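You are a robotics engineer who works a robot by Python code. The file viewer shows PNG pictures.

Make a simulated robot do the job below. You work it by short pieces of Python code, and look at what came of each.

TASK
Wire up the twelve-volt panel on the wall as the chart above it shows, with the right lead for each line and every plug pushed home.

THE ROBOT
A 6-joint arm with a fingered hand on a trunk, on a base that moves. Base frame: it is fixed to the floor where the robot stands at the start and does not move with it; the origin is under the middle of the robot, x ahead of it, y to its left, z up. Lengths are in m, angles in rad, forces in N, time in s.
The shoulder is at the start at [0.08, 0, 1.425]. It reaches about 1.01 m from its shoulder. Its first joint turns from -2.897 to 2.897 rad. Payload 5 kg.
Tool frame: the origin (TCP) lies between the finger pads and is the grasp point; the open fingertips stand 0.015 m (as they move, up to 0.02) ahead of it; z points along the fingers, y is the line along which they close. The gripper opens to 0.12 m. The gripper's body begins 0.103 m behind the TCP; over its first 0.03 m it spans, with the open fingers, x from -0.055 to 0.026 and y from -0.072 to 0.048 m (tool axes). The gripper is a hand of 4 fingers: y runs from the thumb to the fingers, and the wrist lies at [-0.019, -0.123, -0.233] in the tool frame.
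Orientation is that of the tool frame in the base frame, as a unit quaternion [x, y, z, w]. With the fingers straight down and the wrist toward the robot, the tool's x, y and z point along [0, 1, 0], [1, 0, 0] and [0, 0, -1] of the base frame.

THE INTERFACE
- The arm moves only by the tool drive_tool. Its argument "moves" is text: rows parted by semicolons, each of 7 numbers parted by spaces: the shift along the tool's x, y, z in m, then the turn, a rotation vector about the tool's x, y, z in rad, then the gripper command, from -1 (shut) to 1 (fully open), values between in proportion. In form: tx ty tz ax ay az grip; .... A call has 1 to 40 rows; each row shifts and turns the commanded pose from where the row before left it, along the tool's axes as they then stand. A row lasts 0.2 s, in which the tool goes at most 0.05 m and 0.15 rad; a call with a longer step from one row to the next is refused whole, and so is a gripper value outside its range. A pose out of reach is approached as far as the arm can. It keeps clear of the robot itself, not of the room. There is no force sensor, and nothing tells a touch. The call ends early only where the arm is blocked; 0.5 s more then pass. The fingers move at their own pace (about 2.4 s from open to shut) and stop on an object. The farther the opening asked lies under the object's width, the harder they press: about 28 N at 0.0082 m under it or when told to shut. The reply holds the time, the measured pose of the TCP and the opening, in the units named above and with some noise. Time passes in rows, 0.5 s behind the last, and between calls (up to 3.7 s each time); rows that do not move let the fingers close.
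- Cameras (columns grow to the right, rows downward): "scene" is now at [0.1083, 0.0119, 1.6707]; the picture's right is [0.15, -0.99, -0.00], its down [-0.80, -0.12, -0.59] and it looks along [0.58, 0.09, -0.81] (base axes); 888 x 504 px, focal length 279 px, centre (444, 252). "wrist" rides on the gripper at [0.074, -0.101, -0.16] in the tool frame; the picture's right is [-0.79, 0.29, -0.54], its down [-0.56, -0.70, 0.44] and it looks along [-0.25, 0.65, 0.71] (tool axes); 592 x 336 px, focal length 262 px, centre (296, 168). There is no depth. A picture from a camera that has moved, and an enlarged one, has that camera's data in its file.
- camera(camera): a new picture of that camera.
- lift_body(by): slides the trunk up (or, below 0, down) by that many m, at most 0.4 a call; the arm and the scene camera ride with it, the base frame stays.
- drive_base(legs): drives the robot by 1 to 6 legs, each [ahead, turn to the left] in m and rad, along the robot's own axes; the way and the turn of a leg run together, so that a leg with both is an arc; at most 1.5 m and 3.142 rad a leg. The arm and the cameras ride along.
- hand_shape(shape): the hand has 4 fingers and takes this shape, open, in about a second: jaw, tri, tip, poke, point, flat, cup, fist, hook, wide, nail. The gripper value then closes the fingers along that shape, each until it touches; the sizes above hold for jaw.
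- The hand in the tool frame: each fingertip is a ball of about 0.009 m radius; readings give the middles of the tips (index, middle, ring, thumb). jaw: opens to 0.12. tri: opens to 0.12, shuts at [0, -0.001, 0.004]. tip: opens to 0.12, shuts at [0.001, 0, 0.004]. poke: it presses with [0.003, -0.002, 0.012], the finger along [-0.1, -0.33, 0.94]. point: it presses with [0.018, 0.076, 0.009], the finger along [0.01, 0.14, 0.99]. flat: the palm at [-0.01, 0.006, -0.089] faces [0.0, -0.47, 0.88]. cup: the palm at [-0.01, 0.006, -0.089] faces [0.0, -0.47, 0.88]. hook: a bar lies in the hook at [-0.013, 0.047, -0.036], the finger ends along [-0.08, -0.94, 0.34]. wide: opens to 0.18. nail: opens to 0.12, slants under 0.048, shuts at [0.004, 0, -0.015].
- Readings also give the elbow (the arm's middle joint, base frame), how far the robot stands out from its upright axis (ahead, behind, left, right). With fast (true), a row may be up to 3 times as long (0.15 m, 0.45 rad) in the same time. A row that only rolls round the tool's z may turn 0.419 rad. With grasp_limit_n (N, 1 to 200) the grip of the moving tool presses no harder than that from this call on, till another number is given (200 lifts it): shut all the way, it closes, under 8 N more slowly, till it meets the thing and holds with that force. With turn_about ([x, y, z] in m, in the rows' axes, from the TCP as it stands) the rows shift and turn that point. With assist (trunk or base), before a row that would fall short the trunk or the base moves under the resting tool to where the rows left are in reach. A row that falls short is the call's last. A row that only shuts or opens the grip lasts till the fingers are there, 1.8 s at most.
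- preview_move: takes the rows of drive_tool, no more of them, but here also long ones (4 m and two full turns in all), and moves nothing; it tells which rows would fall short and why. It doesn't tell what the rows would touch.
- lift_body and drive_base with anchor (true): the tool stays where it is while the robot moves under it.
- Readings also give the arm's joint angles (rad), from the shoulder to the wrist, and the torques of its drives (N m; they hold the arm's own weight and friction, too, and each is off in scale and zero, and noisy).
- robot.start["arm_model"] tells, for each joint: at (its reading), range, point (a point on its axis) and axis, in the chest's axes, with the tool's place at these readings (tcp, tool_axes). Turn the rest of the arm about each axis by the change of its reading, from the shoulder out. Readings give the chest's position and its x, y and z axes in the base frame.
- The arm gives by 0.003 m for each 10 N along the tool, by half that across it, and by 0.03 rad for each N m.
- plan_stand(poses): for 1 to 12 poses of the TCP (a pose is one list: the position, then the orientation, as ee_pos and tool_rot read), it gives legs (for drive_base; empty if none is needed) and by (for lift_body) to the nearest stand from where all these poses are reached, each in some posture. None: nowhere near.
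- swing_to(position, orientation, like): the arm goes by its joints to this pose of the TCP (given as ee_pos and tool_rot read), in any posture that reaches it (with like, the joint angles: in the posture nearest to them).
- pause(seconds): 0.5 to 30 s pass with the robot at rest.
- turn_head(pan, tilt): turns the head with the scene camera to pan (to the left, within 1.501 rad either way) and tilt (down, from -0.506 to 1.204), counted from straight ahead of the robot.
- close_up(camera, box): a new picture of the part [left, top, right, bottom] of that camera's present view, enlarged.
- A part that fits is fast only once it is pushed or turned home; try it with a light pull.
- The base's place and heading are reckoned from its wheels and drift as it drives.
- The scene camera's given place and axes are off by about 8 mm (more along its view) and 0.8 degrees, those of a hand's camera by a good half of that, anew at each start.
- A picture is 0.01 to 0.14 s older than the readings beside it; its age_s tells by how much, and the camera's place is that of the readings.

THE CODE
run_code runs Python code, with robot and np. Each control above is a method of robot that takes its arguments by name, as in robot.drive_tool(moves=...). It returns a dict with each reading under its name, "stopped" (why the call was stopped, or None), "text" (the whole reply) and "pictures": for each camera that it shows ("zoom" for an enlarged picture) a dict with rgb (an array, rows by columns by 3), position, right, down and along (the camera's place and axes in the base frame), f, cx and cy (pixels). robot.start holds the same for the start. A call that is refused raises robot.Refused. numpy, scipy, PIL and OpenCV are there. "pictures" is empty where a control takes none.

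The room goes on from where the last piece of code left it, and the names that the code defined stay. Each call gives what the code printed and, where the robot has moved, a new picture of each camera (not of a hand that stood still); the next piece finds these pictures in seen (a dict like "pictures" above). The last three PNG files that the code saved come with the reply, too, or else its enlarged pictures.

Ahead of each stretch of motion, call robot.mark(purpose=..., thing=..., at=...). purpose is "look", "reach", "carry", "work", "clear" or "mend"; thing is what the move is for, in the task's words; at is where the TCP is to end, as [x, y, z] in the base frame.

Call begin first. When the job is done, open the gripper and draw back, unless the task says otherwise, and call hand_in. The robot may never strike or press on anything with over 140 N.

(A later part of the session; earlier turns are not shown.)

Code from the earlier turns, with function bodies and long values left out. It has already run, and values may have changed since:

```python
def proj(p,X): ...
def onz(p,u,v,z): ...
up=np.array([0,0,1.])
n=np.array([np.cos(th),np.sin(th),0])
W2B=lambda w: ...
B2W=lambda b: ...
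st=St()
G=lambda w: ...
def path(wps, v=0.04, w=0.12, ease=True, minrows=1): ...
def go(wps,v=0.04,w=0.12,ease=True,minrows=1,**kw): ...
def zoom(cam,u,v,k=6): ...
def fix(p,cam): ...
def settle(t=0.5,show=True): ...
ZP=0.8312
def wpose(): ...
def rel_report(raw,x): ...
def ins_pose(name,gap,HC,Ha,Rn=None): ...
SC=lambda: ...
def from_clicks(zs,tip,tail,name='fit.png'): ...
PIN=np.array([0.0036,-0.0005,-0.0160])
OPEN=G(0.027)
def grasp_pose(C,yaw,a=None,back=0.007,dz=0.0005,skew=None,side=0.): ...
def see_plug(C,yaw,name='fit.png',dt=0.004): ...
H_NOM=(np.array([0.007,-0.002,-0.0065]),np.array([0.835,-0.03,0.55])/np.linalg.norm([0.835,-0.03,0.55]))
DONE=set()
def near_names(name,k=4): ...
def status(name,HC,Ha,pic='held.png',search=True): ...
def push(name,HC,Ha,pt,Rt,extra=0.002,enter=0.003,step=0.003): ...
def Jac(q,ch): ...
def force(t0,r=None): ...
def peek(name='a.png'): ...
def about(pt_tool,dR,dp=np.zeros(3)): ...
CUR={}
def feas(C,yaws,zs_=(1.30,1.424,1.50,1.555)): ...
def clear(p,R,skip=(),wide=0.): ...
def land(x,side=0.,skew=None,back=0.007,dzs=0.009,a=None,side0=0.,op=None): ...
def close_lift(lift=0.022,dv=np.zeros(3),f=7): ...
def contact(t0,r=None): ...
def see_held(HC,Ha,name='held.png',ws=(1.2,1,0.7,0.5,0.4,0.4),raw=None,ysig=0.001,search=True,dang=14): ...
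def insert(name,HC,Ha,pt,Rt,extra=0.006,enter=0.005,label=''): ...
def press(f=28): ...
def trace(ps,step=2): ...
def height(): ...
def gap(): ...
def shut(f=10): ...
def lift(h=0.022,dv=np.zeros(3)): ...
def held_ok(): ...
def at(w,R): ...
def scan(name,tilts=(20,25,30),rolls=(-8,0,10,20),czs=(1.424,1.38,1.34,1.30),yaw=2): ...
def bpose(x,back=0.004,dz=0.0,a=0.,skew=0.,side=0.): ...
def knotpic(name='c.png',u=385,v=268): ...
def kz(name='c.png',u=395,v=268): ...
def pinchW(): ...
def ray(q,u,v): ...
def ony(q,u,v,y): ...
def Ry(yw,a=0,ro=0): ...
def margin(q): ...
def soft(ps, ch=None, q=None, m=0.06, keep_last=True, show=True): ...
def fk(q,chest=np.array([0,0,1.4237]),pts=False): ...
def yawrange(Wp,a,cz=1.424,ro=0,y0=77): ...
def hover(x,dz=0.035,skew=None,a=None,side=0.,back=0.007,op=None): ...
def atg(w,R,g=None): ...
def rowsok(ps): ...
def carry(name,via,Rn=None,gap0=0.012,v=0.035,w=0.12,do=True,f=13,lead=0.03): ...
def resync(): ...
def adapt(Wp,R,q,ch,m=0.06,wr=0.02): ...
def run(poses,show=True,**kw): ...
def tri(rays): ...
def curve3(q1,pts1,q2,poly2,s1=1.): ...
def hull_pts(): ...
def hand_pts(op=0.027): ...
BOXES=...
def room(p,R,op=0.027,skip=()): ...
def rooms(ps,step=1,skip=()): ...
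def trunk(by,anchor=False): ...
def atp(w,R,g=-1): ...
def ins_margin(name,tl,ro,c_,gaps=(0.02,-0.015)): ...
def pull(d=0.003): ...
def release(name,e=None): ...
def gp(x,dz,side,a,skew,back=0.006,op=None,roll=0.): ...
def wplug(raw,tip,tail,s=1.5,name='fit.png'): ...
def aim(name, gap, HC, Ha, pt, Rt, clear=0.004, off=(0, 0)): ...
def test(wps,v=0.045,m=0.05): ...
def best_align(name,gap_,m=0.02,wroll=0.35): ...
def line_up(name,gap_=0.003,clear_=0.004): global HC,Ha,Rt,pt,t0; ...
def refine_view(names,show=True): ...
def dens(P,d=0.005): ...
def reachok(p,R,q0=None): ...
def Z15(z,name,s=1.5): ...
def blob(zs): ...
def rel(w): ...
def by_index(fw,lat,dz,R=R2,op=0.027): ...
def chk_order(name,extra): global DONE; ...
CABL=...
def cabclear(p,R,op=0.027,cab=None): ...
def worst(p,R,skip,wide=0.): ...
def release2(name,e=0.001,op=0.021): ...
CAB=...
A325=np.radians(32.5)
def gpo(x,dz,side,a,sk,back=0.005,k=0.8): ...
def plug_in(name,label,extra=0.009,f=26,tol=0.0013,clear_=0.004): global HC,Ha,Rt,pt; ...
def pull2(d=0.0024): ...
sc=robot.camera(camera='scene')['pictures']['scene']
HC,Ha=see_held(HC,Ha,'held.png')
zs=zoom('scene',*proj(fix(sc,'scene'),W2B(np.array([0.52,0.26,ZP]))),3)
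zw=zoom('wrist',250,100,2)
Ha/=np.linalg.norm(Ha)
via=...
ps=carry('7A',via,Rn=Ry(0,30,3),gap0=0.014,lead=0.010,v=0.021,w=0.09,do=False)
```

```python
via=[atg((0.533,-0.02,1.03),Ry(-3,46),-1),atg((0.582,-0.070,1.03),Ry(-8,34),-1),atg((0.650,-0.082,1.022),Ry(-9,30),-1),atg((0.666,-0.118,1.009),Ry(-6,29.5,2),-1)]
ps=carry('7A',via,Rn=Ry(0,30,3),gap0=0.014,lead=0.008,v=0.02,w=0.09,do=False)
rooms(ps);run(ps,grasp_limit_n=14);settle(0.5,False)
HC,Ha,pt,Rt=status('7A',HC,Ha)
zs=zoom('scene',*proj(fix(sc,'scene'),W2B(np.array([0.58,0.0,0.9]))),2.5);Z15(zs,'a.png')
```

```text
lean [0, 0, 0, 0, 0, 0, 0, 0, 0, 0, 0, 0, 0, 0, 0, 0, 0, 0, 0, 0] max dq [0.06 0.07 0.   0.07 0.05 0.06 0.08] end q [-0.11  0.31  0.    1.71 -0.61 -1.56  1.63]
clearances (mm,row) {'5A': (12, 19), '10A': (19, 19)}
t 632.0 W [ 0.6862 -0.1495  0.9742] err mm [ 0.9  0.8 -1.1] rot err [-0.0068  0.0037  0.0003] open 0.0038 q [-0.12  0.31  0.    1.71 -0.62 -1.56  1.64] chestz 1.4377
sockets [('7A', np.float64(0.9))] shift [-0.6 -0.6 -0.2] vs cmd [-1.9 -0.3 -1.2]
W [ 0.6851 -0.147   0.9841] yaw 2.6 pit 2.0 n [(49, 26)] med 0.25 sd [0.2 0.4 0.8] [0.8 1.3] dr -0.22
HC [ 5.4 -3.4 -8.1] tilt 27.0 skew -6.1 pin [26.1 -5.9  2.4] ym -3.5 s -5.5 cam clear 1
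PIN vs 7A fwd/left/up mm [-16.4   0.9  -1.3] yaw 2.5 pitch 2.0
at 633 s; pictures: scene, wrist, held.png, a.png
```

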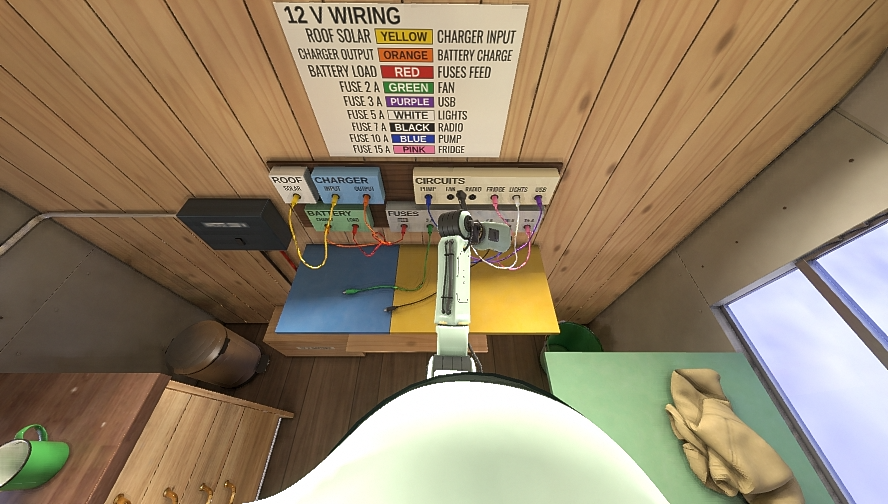

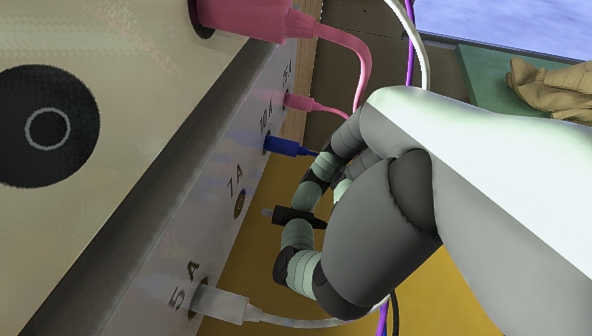

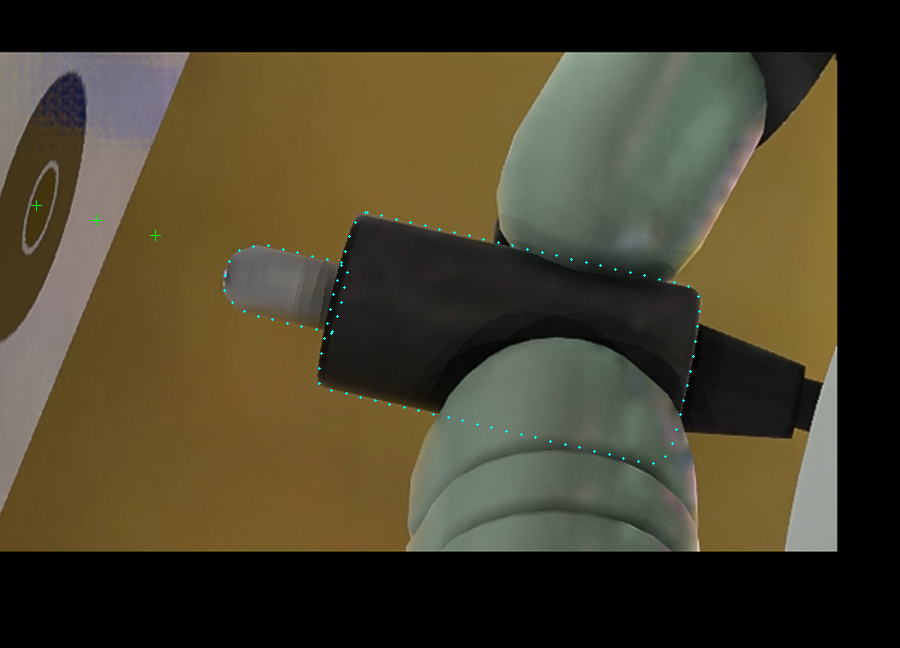

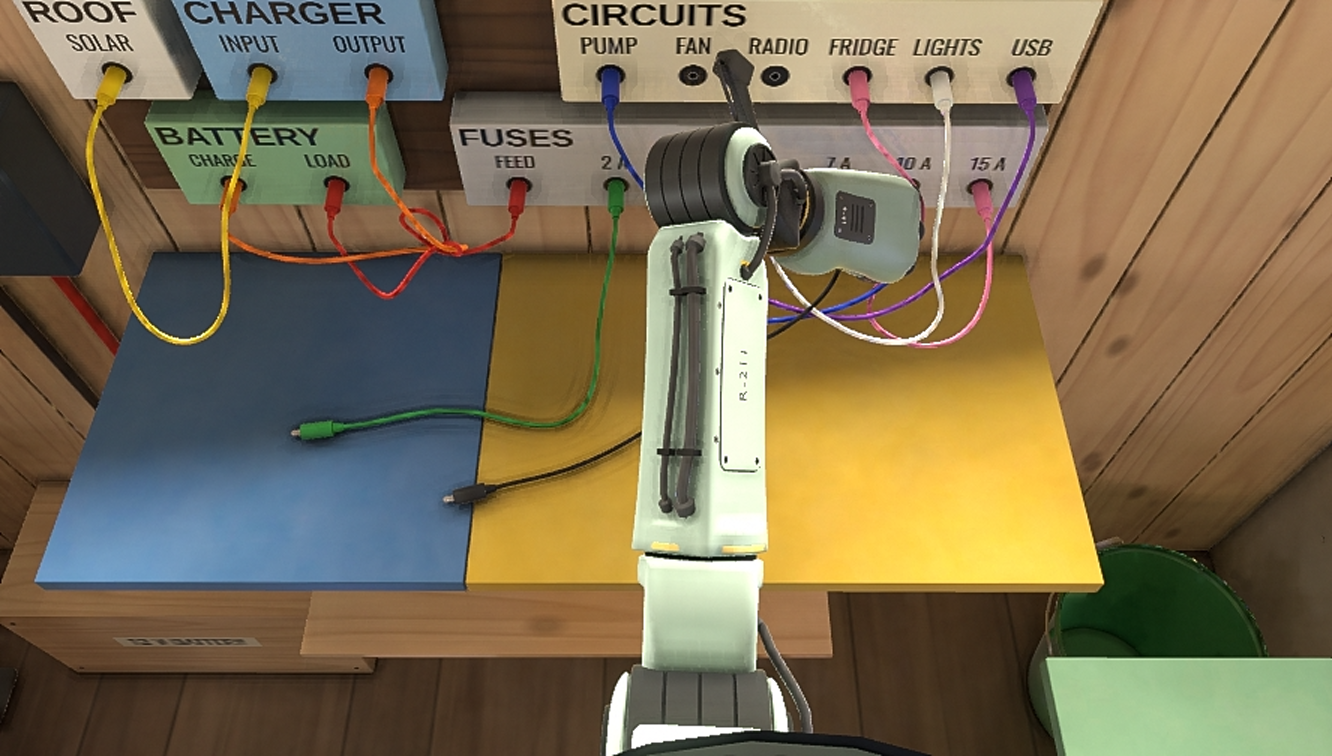

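```python
p,R=aim('7A',0.003,HC,Ha,pt,Rt,clear=0.004);print(room(p+n*0.013,R,0.008))
ok=plug_in('7A','black');print(ok)
```

```text
left over misalignment 2.8 deg
{'fuses': 6, 'circuits': 5, '10A': 16, '5A': 10}
left over misalignment 2.8 deg
sockets [('7A', np.float64(1.0)), ('RADIO', np.float64(0.0))] shift [-1.2 -0.5 -1. ] vs cmd [-1.2 -0.4 -1.6]
W [ 0.6998 -0.148   0.9855] yaw 1.3 pit 1.6 n [(47, 26)] med 0.26 sd [0.2 0.4 0.7] [0.8 1.3] dr -0.20
HC [ 5.3 -3.2 -7.9] tilt 27.8 skew -5.9 pin [25.8 -5.6  2.9] ym -3.5 s -5.5 cam clear 4
PIN vs 7A fwd/left/up mm [-2.3 -0.3 -1.1] yaw 1.3 pitch 1.6
free offset -0.1
entered [2.4 1.  2.7] [-1.3 -0.9 -2.4]
W [ 0.7044 -0.1496  0.9864] yaw -0.7 pit -6.3 n [(49, 21)] med 0.40 sd [0.2 0.4 0.8] [0.9 1.5] dr -0.18
HC [ 4.8 -2.6 -8.1] tilt 35.6 skew -3.4 pin [23.7 -4.   5.5] ym -3.5 s -5.7 cam clear 29
pin now [ 2.2 -2.7 -3.5] angle 6.4
pressed [14.   1.9  4.5] [-5.5 -1.1 -2.3] [0.0056, 0.01, -0.0133] [0.0011, -0.0149, -0.0157]
True
at 637 s; pictures: scene, wrist, held.png, b.png, a.png
```

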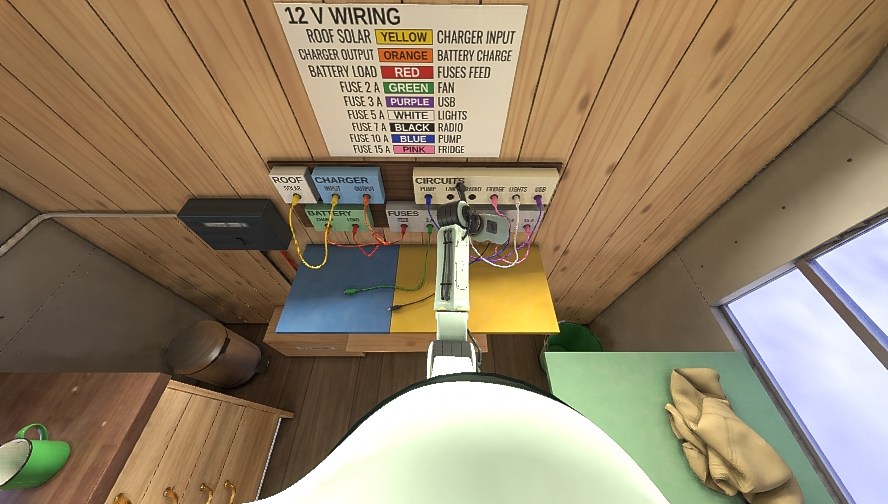

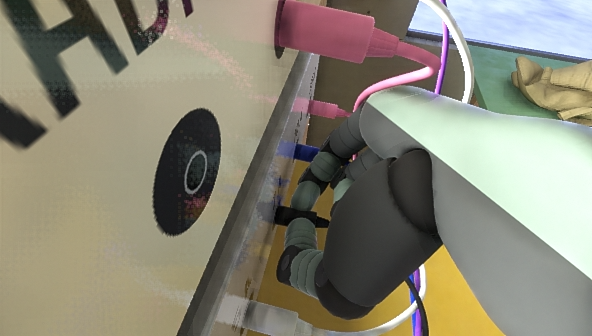

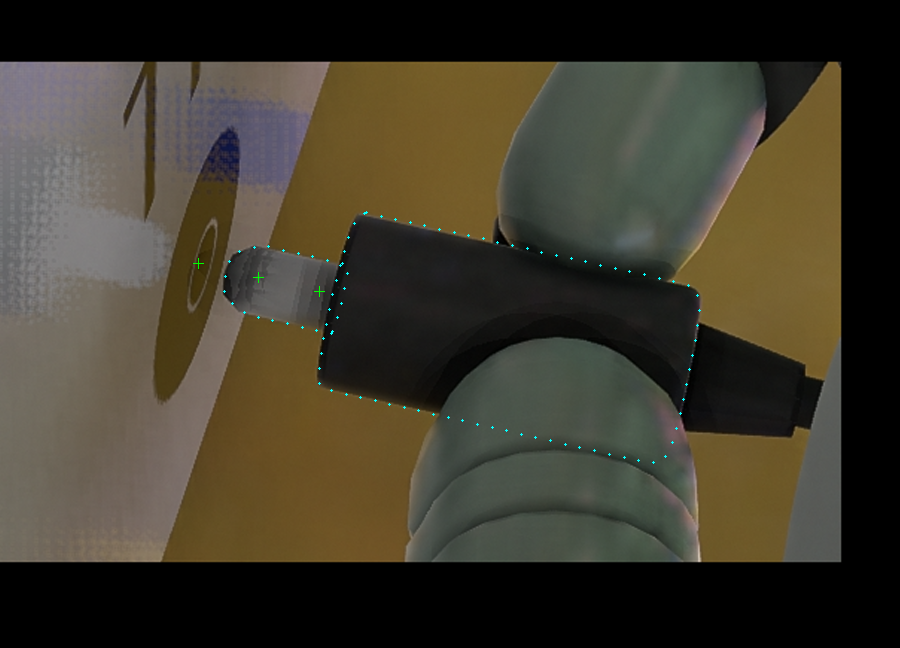

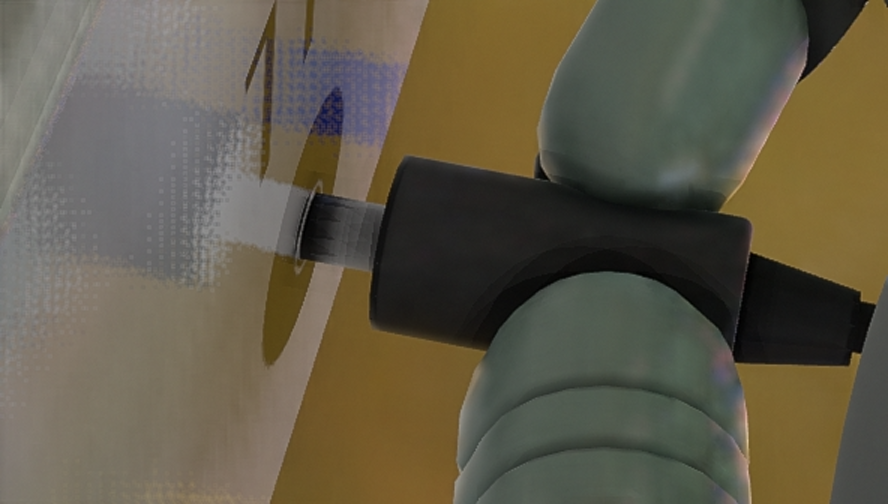

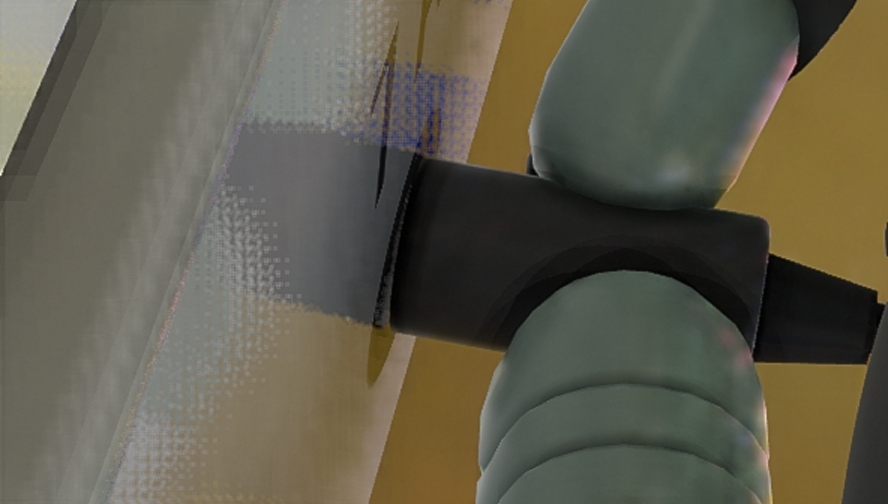

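```python
pull2(0.0026)
zs=zoom('scene',*proj(fix(sc,'scene'),W2B(np.array([0.54,0.18,ZP]))),4);Z15(zs,'a.png')
```

```text
[0.0056, 0.01, -0.0133] [0.0011, -0.0149, -0.0157]
pull [-1.6  2.7  4.4] [ 0.3 -0.6 -1.7] [0.0056, 0.01, -0.0133] [0.0022, -0.0159, -0.0155]
at 638 s; pictures: scene, wrist, b.png, a.png
```

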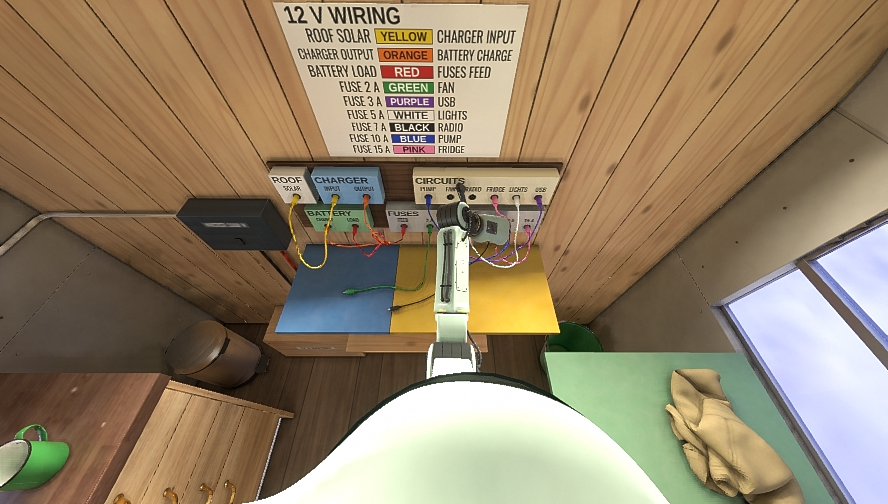

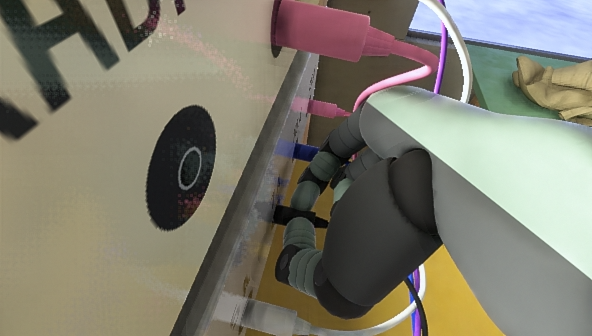

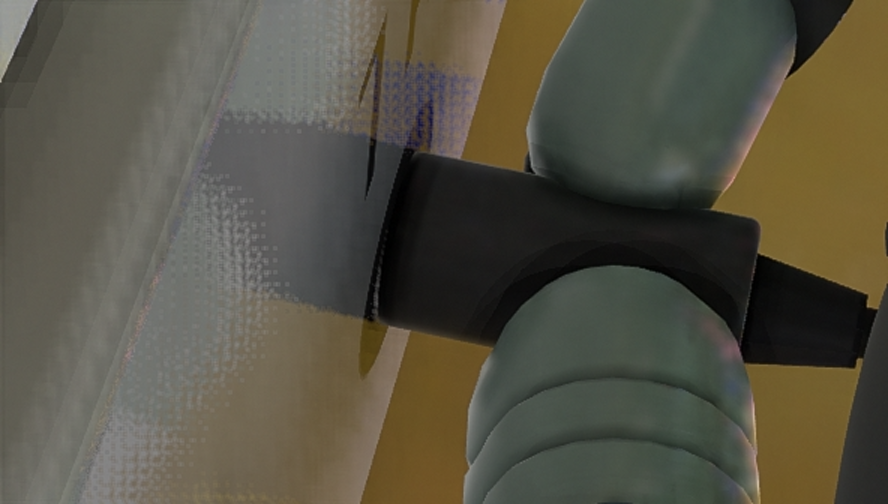

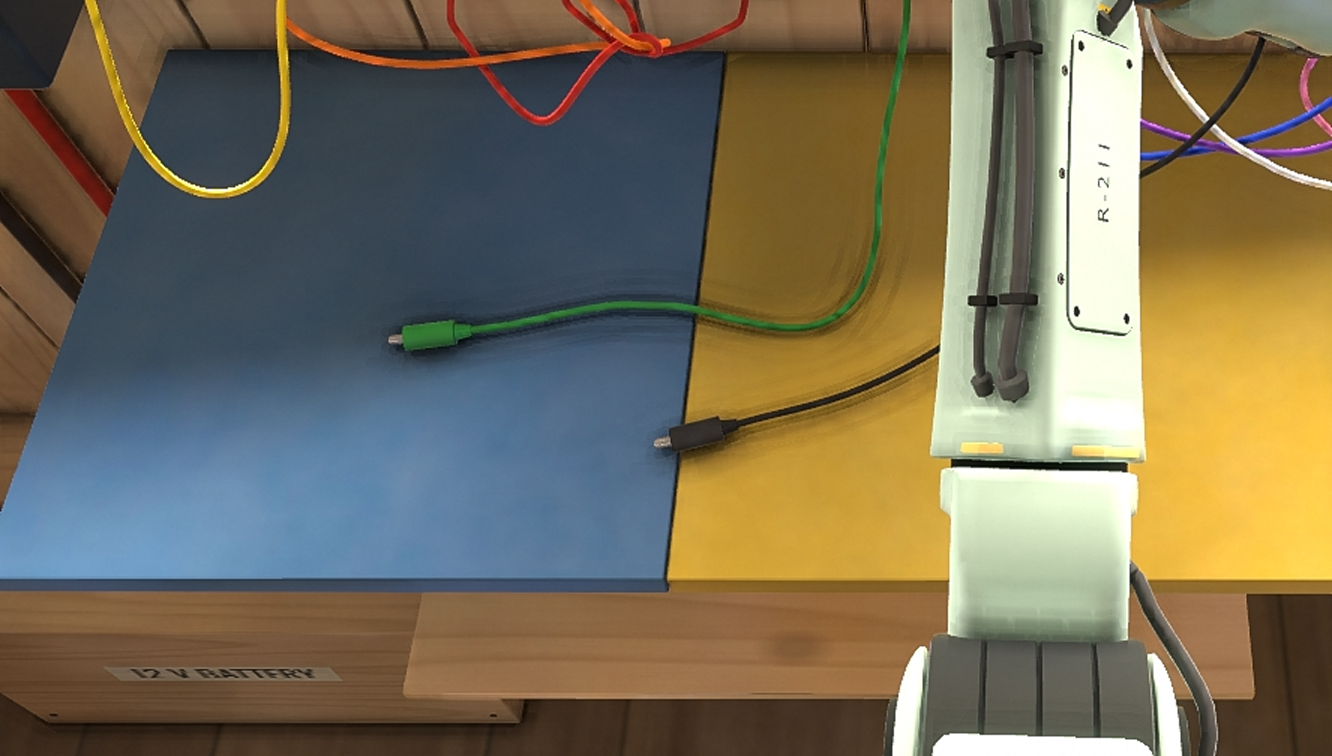

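```python
r=from_clicks(zs,np.array((654,443))/1.5,np.array((738,425))/1.5,'fit.png');x=r[0] if isinstance(r,tuple) else r
CUR['black1']=x;CUR.pop('black2',None)
R0_=st.R.copy();w0=pinchW();print(w0)
for d in ([0,0,0],[-0.008,0,0.011],[-0.016,0.002,0.02],[-0.04,0.01,0.028],[-0.08,0.03,0.036]):
    p,R,g=atg(w0+d,R0_);print(d,room(p,R,0.021))
qz=fix(zs,'scene')
GR=np.array([B2W(onz(qz,u/1.5,v/1.5,0.8235)) for u,v in [(470,330),(550,316),(630,305),(700,312),(770,326),(820,324),(855,298)]]);print(GR.round(3))
for sk in (0,7):
    p,R,g=gp(x,0.0005,0.0,A325,np.radians(sk),back=0.004)
    CG={'green':dens(np.vstack([GR,[[0.61,0.062,0.86],[0.635,0.052,0.92],[0.66,0.046,0.965],[0.686,0.044,0.986]]]))}
    print(sk,cabclear(p,R,cab=CG),cabclear(p,R,cab=CABL),cabclear(p,R,cab=CAB))
```

```text
W [0.5058 0.1589 0.8281] yaw 104.8 pit 0.0 n [(62, 17)] med 0.31 sd [0.2 0.3 0. ] [0.9 0.1] dr -0.15
[ 0.7065 -0.1498  0.994 ]
[0, 0, 0] {'fuses': 6, 'circuits': 5, '10A': 12, '5A': 7}
[-0.008, 0, 0.011] {'fuses': 14, 'circuits': 13, '10A': 19, '5A': 16, 'LIGHTS': 23}
[-0.016, 0.002, 0.02] {'fuses': 22, 'circuits': 21, '5A': 24, 'LIGHTS': 24}
[-0.04, 0.01, 0.028] {}
[-0.08, 0.03, 0.036] {}
[[0.572 0.296 0.824]
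 [0.581 0.252 0.824]
 [0.589 0.207 0.824]
 [0.584 0.166 0.824]
 [0.575 0.125 0.824]
 [0.577 0.096 0.823]
 [0.594 0.077 0.824]]
0 {'green': (19, 17)} {'yellow': (227, 212), 'orange': (142, 97), 'red': (122, 83)} {'blue': (124, 86), 'purple': (159, 109), 'pink': (169, 115)}
7 {'green': (15, 17)} {'yellow': (221, 197), 'orange': (139, 101), 'red': (118, 72)} {'blue': (103, 69), 'purple': (137, 92), 'pink': (147, 109)}
at 638 s; pictures: fit.png
```

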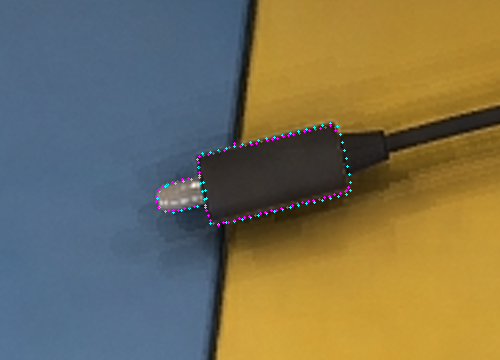

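```python
DONE.add('7A');release2('7A')
R0_=st.R.copy();w0=pinchW();sk=np.radians(8)
go([atg(w0+[-0.016,0.002,0.021],R0_,G(0.021)),atg(w0+[-0.08,0.025,0.036],R0_,OPEN)],v=0.015,w=0.1)
CG={'green':CG['green'],'black':dens(np.array([[0.515,0.11,0.824],[0.535,0.06,0.826],[0.555,0.015,0.85],[0.58,-0.05,0.91],[0.605,-0.11,0.965],[0.65,-0.145,0.98],[0.686,-0.148,0.986]])),'blue':CAB['blue']}
hv=gp(x,0.022,0.0,A325,sk,back=0.004)
wps2=[atg((0.555,-0.085,1.035),Ry(8,32),OPEN),atg((0.505,0.06,1.0),Ry(55,32.5),OPEN),atg((0.50,0.145,0.915),Ry(102,32.5),OPEN),hv]
ps=soft(path(wps2,v=0.04,w=0.12));rooms(ps)
for p,R,g in ps[::2]+[ps[-1]]: print(B2W(p+R@PIN).round(3),cabclear(p,R,cab=CG))
```

```text
tips apart 0.0408
t 641.3 W [ 0.6324 -0.1256  1.0137] err mm [ 0.2 -0.7 -0.5] rot err [-0.0095  0.0031  0.0026] open 0.0266 q [-0.18  0.23  0.    1.94 -0.66 -1.71  1.6 ] chestz 1.4386
lean [0, 0, 0, 0, 0, 0, 0, 0, 0, 0, 0, 0, 0, 0, 0, 0, 0, 0, 0, 0] max dq [0.03 0.1  0.   0.13 0.11 0.06 0.14] end q [-0.13 -0.03  0.    1.69  0.73 -1.25 -0.31]
clearances (mm,row) {}
[ 0.611 -0.118  1.031] {'green': (129, 155), 'black': (47, 114), 'blue': (49, 76)}
[ 0.555 -0.085  1.035] {'green': (150, 175), 'black': (73, 144), 'blue': (62, 73)}
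[ 0.532 -0.044  1.031] {'green': (153, 190), 'black': (88, 141), 'blue': (70, 91)}
[ 0.517 -0.     1.021] {'green': (143, 180), 'black': (102, 115), 'blue': (64, 84)}
[0.508 0.04  1.008] {'green': (128, 150), 'black': (117, 93), 'blue': (62, 57)}
[0.504 0.071 0.994] {'green': (114, 110), 'black': (120, 80), 'blue': (64, 71)}
[0.501 0.099 0.978] {'green': (107, 92), 'black': (118, 71), 'blue': (77, 74)}
[0.5   0.123 0.955] {'green': (105, 74), 'black': (114, 85), 'blue': (101, 55)}
[0.5   0.142 0.924] {'green': (92, 46), 'black': (89, 77), 'blue': (134, 55)}
[0.505 0.153 0.867] {'green': (41, 31), 'black': (39, 42), 'blue': (117, 57)}
[0.507 0.155 0.85 ] {'green': (25, 27), 'black': (23, 29), 'blue': (103, 58)}
at 641 s; pictures: scene, wrist
```

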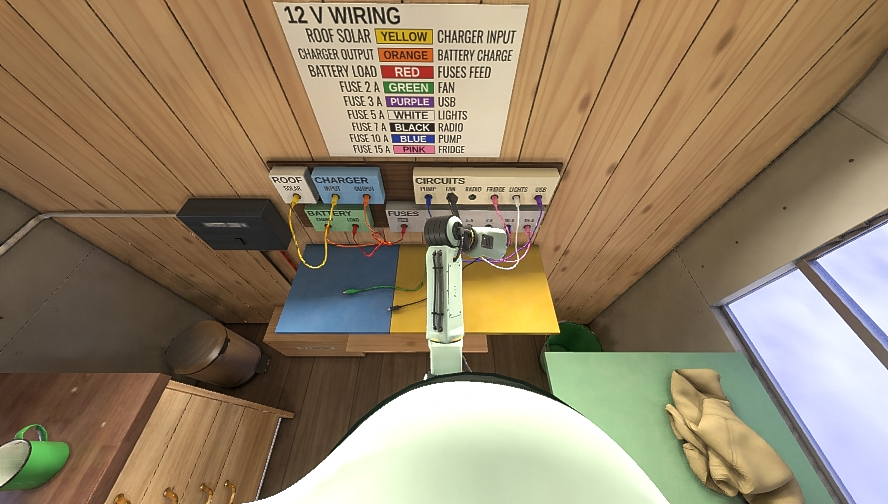

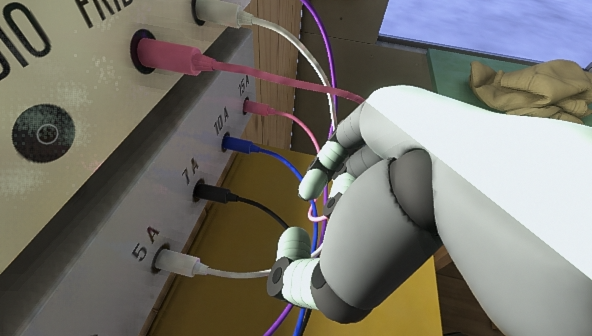

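```python
zs=zoom('scene',497,235,6);Z15(zs,'a.png')
zw=zoom('wrist',300,130,2.2);Z15(zw,'b.png',2.2)
```

```text
at 641 s; pictures: a.png, b.png
```

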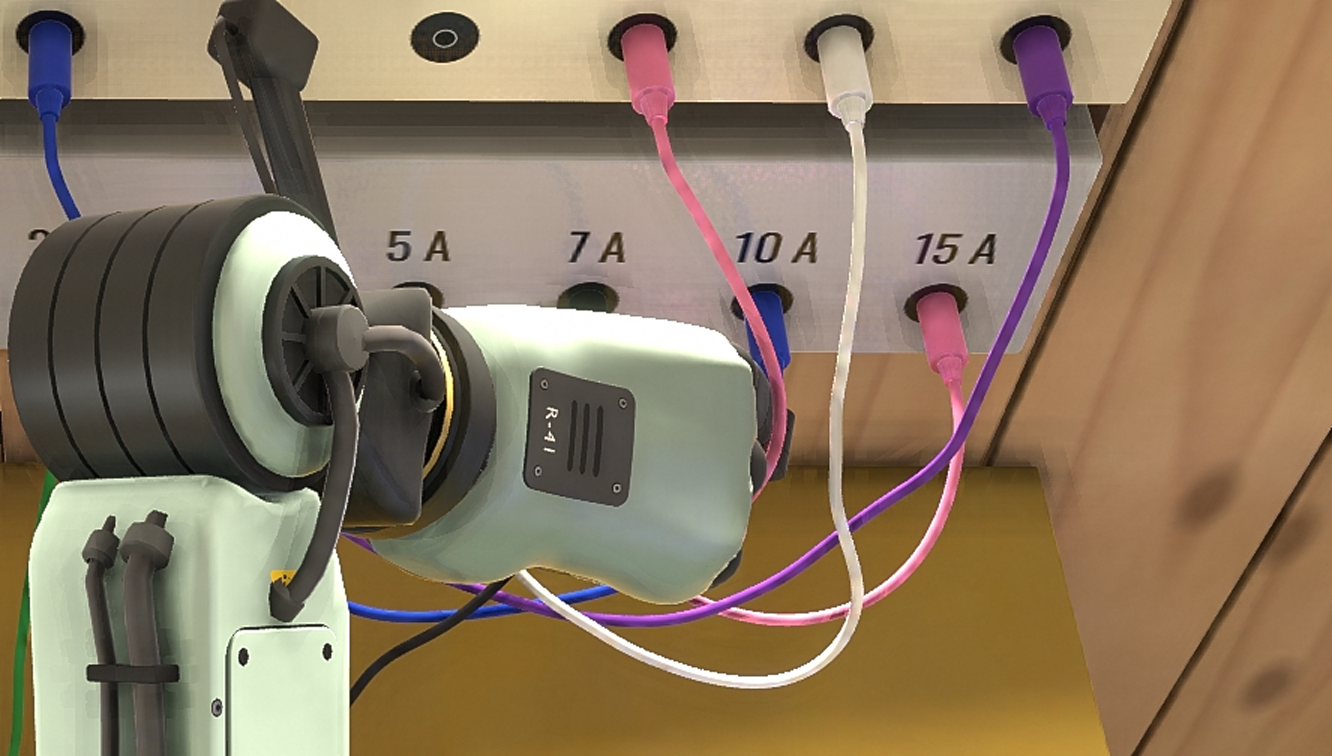

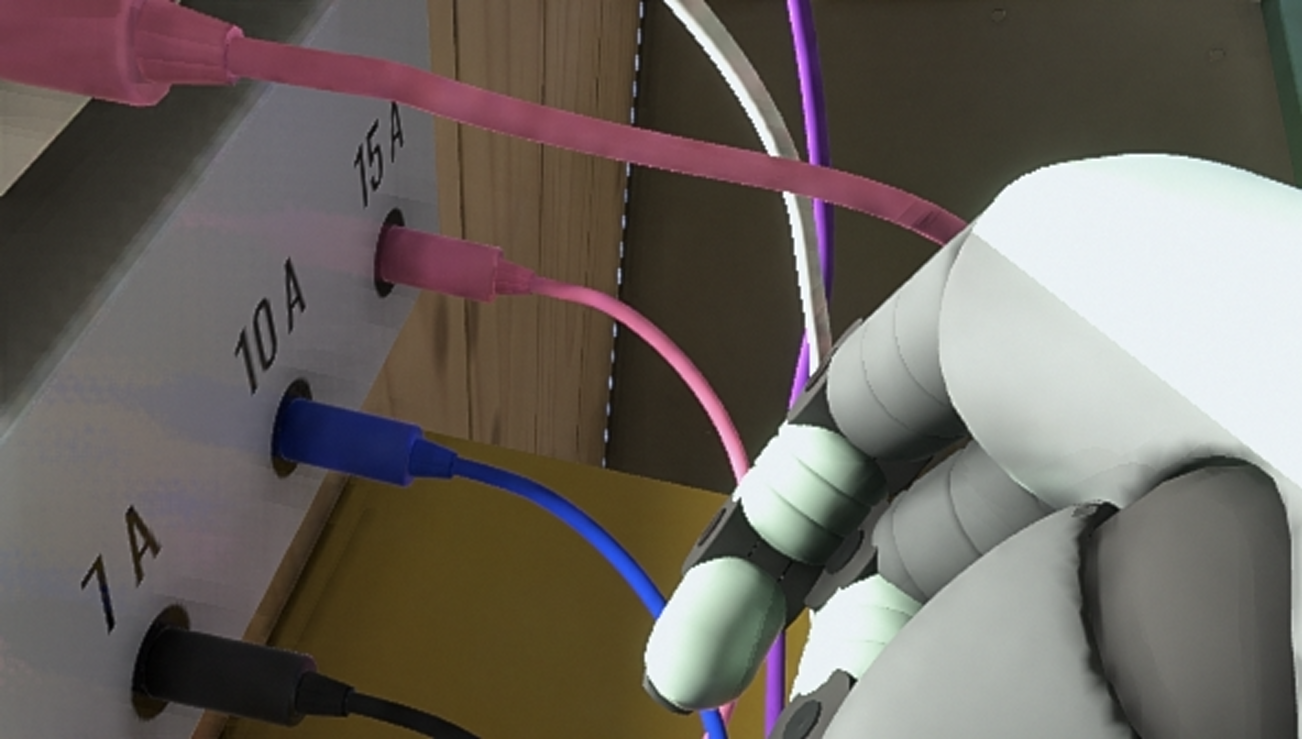

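```python
print(pinchW())
wq=[atg((0.624,-0.09,1.033),Ry(12,30),OPEN),atg((0.606,-0.055,1.037),Ry(22,31),OPEN)]
ps=soft(path(wq,v=0.02,w=0.08));rooms(ps)
print([cabclear(p,R,cab=CG)['blue'] for p,R,g in ps])
robot.mark(purpose='clear',thing='pink cord lying on the hand',at=wq[-1][0].round(3).tolist())
run(ps)
zs=zoom('scene',480,235,5);Z15(zs,'a.png')
```

```text
[ 0.6275 -0.1248  1.03  ]
lean [0, 0, 0, 0, 0, 0, 0] max dq [0.01 0.03 0.   0.04 0.05 0.04 0.06] end q [-0.21  0.07  0.    2.16 -0.45 -1.53  1.28]
clearances (mm,row) {}
[(50, 72), (48, 70), (39, 67), (30, 62), (22, 53), (22, 48), (21, 51)]
t 643.0 W [ 0.6105 -0.0518  1.0208] err mm [-0.5  1.7 -0.6] rot err [-0.0059  0.0005  0.0006] open 0.0267 q [-0.22  0.07  0.    2.15 -0.46 -1.53  1.28] chestz 1.4379
at 643 s; pictures: scene, wrist, a.png
```

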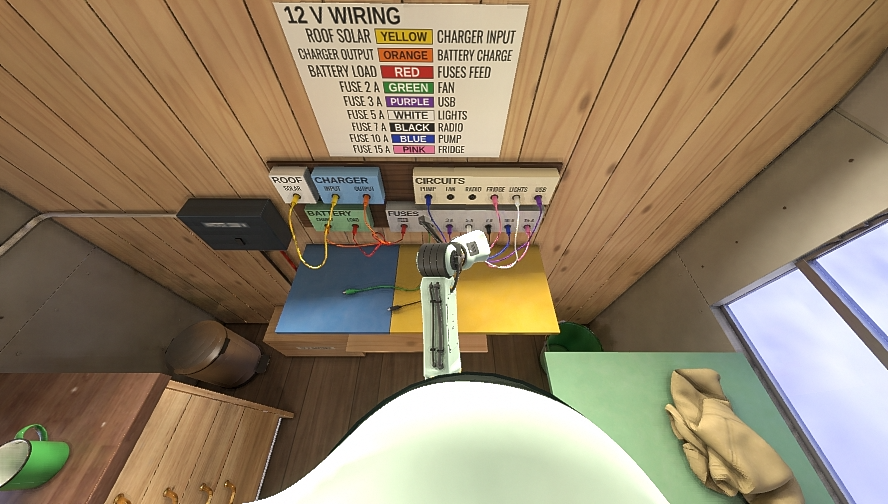

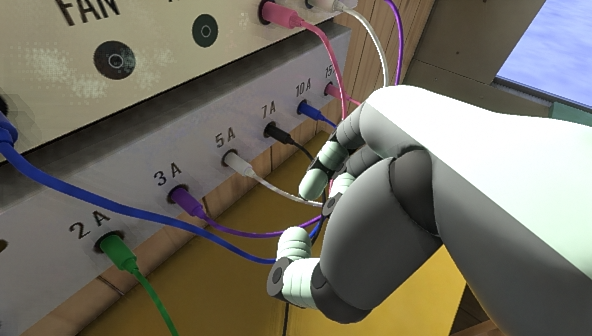

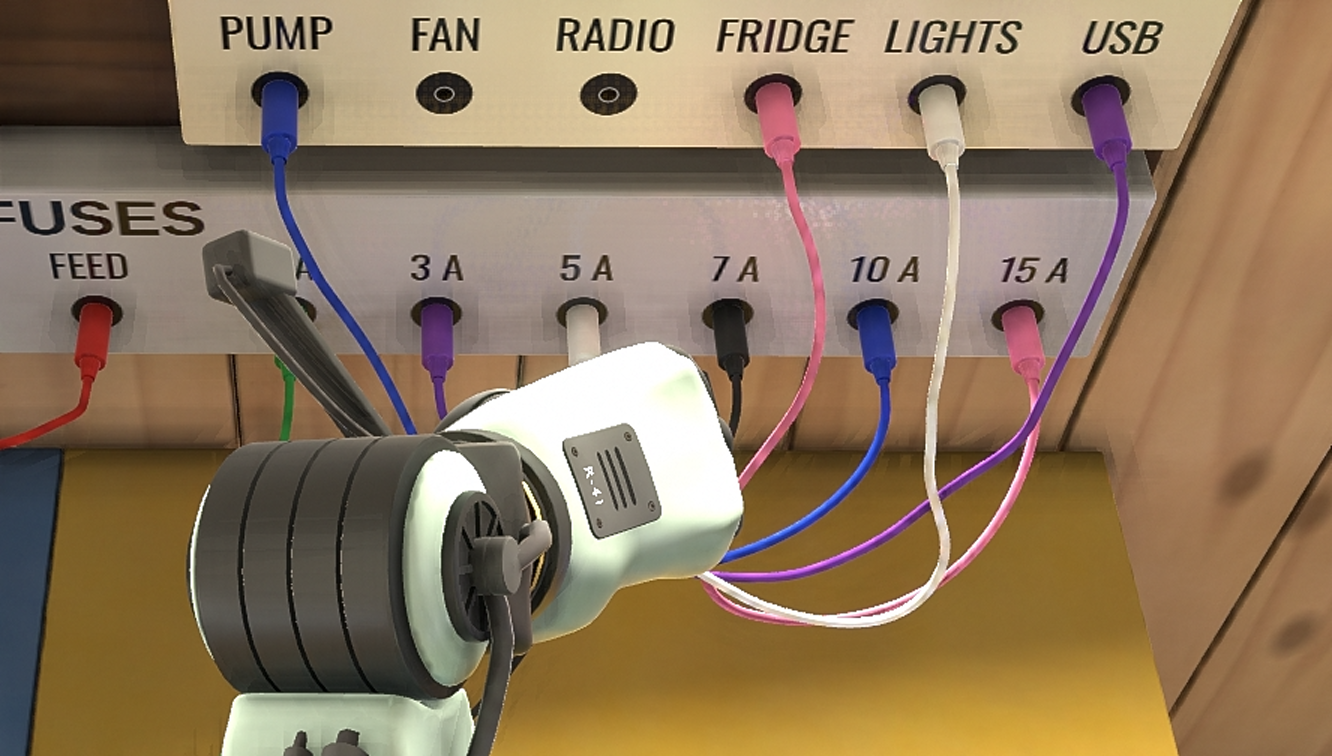

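```python
wps2=[atg((0.545,-0.02,1.03),Ry(36,32),OPEN),atg((0.505,0.07,0.99),Ry(68,32.5),OPEN),atg((0.50,0.145,0.915),Ry(103,32.5),OPEN),hv]
ps=soft(path(wps2,v=0.04,w=0.12));rooms(ps)
print([min(min(v) for v in cabclear(p,R,cab=CG).values()) for p,R,g in ps])
robot.mark(purpose='reach',thing='black lead, second plug',at=gp(x,0,0,A325,sk,back=0.004)[0].round(3).tolist())
run(ps);settle(0.5,False)
xw,raw2=see_plug(x[:3],x[3],dt=0.006);rel_report(raw2,xw)
p_,R_w=wpose();off=st.p+st.R@PIN-(p_+R_w@PIN);off[2]=0;print('off',B2W(off).round(4))
c_=np.array(st.r['chest position'])
for nm in ('RADIO','FAN'):
    print(nm,[[ins_margin(nm,tl,ro,c_) for ro in (-4,0,4)] for tl in (24,27,30,33)])
```

```text
lean [0, 0, 0, 0, 0, 0, 0, 0, 0, 0, 0, 0, 0, 0, 0, 0] max dq [0.01 0.08 0.   0.13 0.1  0.05 0.13] end q [-0.14 -0.03  0.    1.69  0.73 -1.24 -0.31]
clearances (mm,row) {}
[27, 44, 46, 48, 48, 49, 53, 61, 66, 60, 50, 51, 46, 41, 31, 23]
t 646.6 W [0.5053 0.1614 0.8327] err mm [ 0.2  1.1 -1.9] rot err [-0.0015  0.0047  0.0071] open 0.0267 q [-0.14 -0.03  0.    1.68  0.73 -1.25 -0.31] chestz 1.4379
W [0.5046 0.1577 0.8281] yaw 104.7 pit -0.0 n [(63, 23)] med 0.29 sd [0.1 0.1 0. ] [0.4 0.1] dr -0.02
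tip 0 fwd/left/up mm [  2.4 -23.3  19.5]
tip 3 fwd/left/up mm [-5.4 21.8 21.1]
off [ 0.0016 -0.0012  0.    ]
RADIO [[0.13, 0.09, 0.06], [0.17, 0.14, 0.1], [0.21, 0.18, 0.15], [0.26, 0.22, 0.19]]
FAN [[0.07, 0.04, 0.02], [0.11, 0.08, 0.06], [0.15, 0.12, 0.1], [0.2, 0.17, 0.14]]
at 647 s; pictures: scene, wrist, fit.png
```

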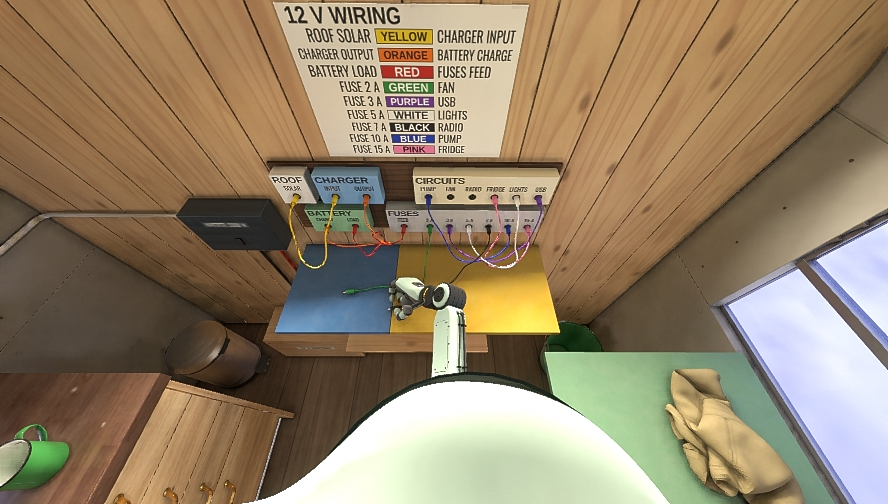

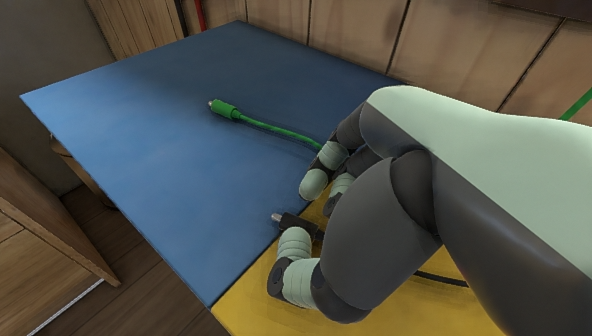

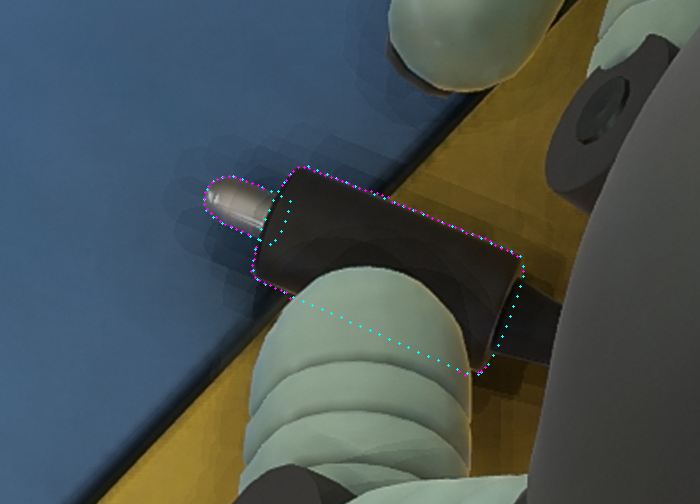

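```python
go([gpo(xw,0.008,0.0,A325,sk,back=0.0035),gpo(xw,0.0012,0.0,A325,sk,back=0.0035)],v=0.007,show=False)
h=height()
if h<4:
    ok=shut(10)
    if gap()>0.029:
        run([(st.p+up*0.0005*j,st.R,-1.0) for j in (1,2,3)],show=False);print(gap())
    HC,Ha=see_held(*H_NOM,'held.png');print('line z',((HC+Ha*((PIN-HC)@Ha))*1000).round(1))
```

```text
pinch height over plug axis 2.3 [-2.49, 8.94, -1.67, 8.06, -0.13, 0.15, -0.26]
shut 0.8 s, tips apart 35.7
tips apart 25.5
W [0.5011 0.1557 0.8273] yaw 114.2 pit -0.3 n [(49, 24)] med 0.57 sd [0.3 0.4 0.7] [0.9 1.3] dr -0.17
HC [  4.   -3.5 -11.9] tilt 32.6 skew -1.3 pin [23.7 -4.   0.7] ym -3.5 s -2.7 cam clear 22
line z [  1.8  -3.4 -13.3]
at 650 s; pictures: scene, wrist, held.png
```

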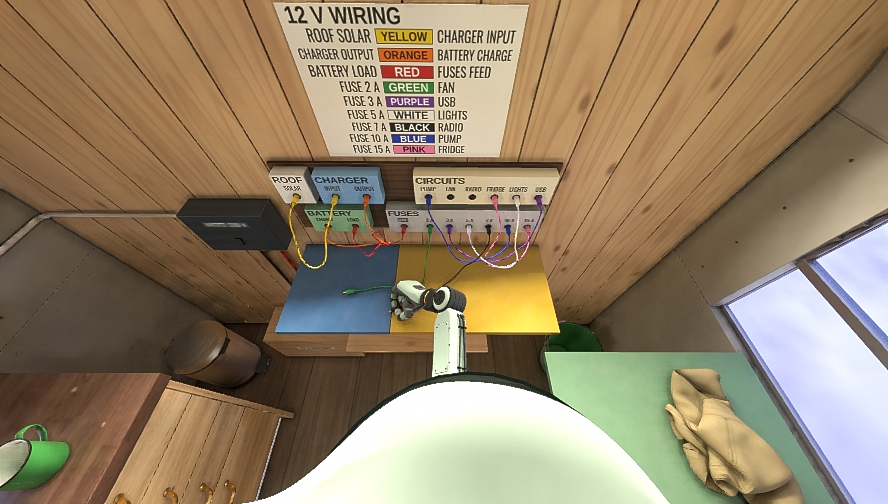

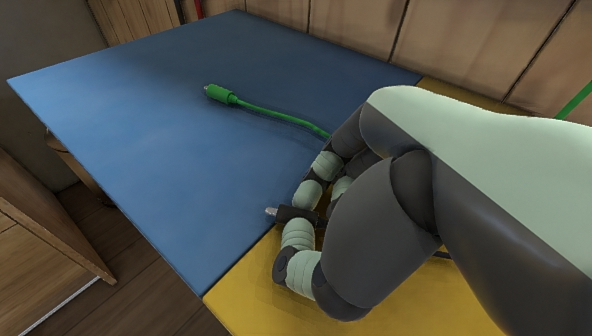

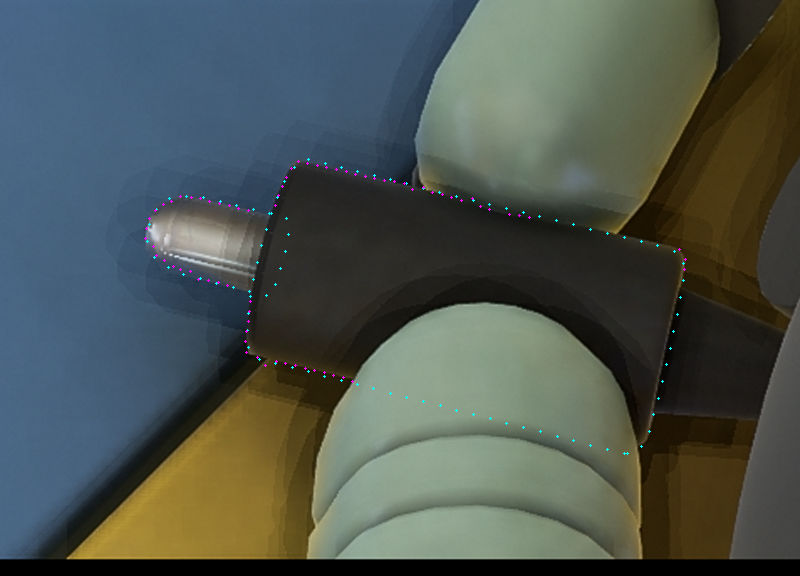

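```python
w0=pinchW()
via=[atg(w0+[0,-0.002,0.03],Ry(109,34),-1),atg((0.503,0.12,0.94),Ry(76,42),-1),atg((0.515,0.035,1.05),Ry(30,46),-1),atg((0.56,-0.06,1.115),Ry(4,39),-1)]
ps=carry('RADIO',via,Rn=Ry(0,31,-2),gap0=0.014,lead=0.03,v=0.024,w=0.1,do=False)
rooms(ps)
print([min(min(v) for k,v in cabclear(p,R,0.008,cab=CG).items() if k!='black') for p,R,g in ps])
for ro in (-6,-3,0,3):
    p,R=ins_pose('RADIO',-0.0095,HC,Ha,Ry(0,31,ro));print(ro,room(p,R,0.008),room(p,R,0.021),cabclear(p,R,0.008))
```

```text
lean [0, 0, 0, 0, 0, 0, 0, 0, 0, 2, 4, 5, 6, 5, 4, 3, 1, 0, 0, 0, 0, 0, 0, 0, 0, 0, 0, 0, 0, 0] max dq [0.04 0.07 0.   0.09 0.12 0.11 0.14] end q [-0.27  0.42  0.    1.9  -0.77 -1.77  1.52]
clearances (mm,row) {'FRIDGE': (19, 29)}
[19, 25, 30, 33, 41, 50, 59, 69, 77, 83, 78, 74, 73, 63, 64, 81, 81, 83, 84, 88, 92, 95, 95, 89, 82, 76, 73, 72, 71, 71]
-6 {'circuits': 6, 'FRIDGE': 17} {'circuits': 6, 'FRIDGE': 14} {'blue': (71, 67), 'purple': (127, 92), 'pink': (22, 59)}
-3 {'circuits': 6, 'FRIDGE': 16} {'circuits': 6, 'FRIDGE': 12} {'blue': (72, 67), 'purple': (129, 91), 'pink': (20, 56)}
0 {'circuits': 6, 'FRIDGE': 14} {'circuits': 6, 'FRIDGE': 10} {'blue': (73, 68), 'purple': (130, 91), 'pink': (19, 54)}
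3 {'circuits': 6, 'FRIDGE': 13} {'circuits': 6, 'FRIDGE': 9} {'blue': (74, 68), 'purple': (131, 90), 'pink': (18, 51)}
at 650 s; pictures: none, as the robot has not moved
```

```python
robot.mark(purpose='carry',thing='black plug to RADIO',at=ps[-1][0].round(3).tolist())
run(ps,grasp_limit_n=14);settle(0.5,False)
HC,Ha,pt,Rt=status('RADIO',HC,Ha)
print('line z',((HC+Ha*((PIN-HC)@Ha))*1000).round(1))
```

```text
t 656.5 W [ 0.6915 -0.0857  1.1019] err mm [ 1.8  2.  -1.8] rot err [-0.0021  0.0056 -0.0027] open 0.0055 q [-0.28  0.42  0.    1.9  -0.77 -1.77  1.52] chestz 1.4373
sockets [('RADIO', np.float64(0.7)), ('FAN', np.float64(-0.3))] shift [-1.   0.3 -0.8] vs cmd [-1.   1.2 -2.6]
W [ 0.6879 -0.0832  1.1123] yaw 3.4 pit 4.0 n [(43, 26)] med 0.33 sd [0.2 0.4 0.7] [0.9 1.3] dr -0.16
HC [ 3.9 -3.2 -9.9] tilt 28.3 skew -4.7 pin [24.3 -5.1  1.1] ym -3.4 s -3.3 cam clear 5
PIN vs RADIO fwd/left/up mm [-14.1   2.2  -2.7] yaw 3.4 pitch 3.9
line z [  1.   -2.9 -11.5]
at 657 s; pictures: scene, wrist, held.png
```

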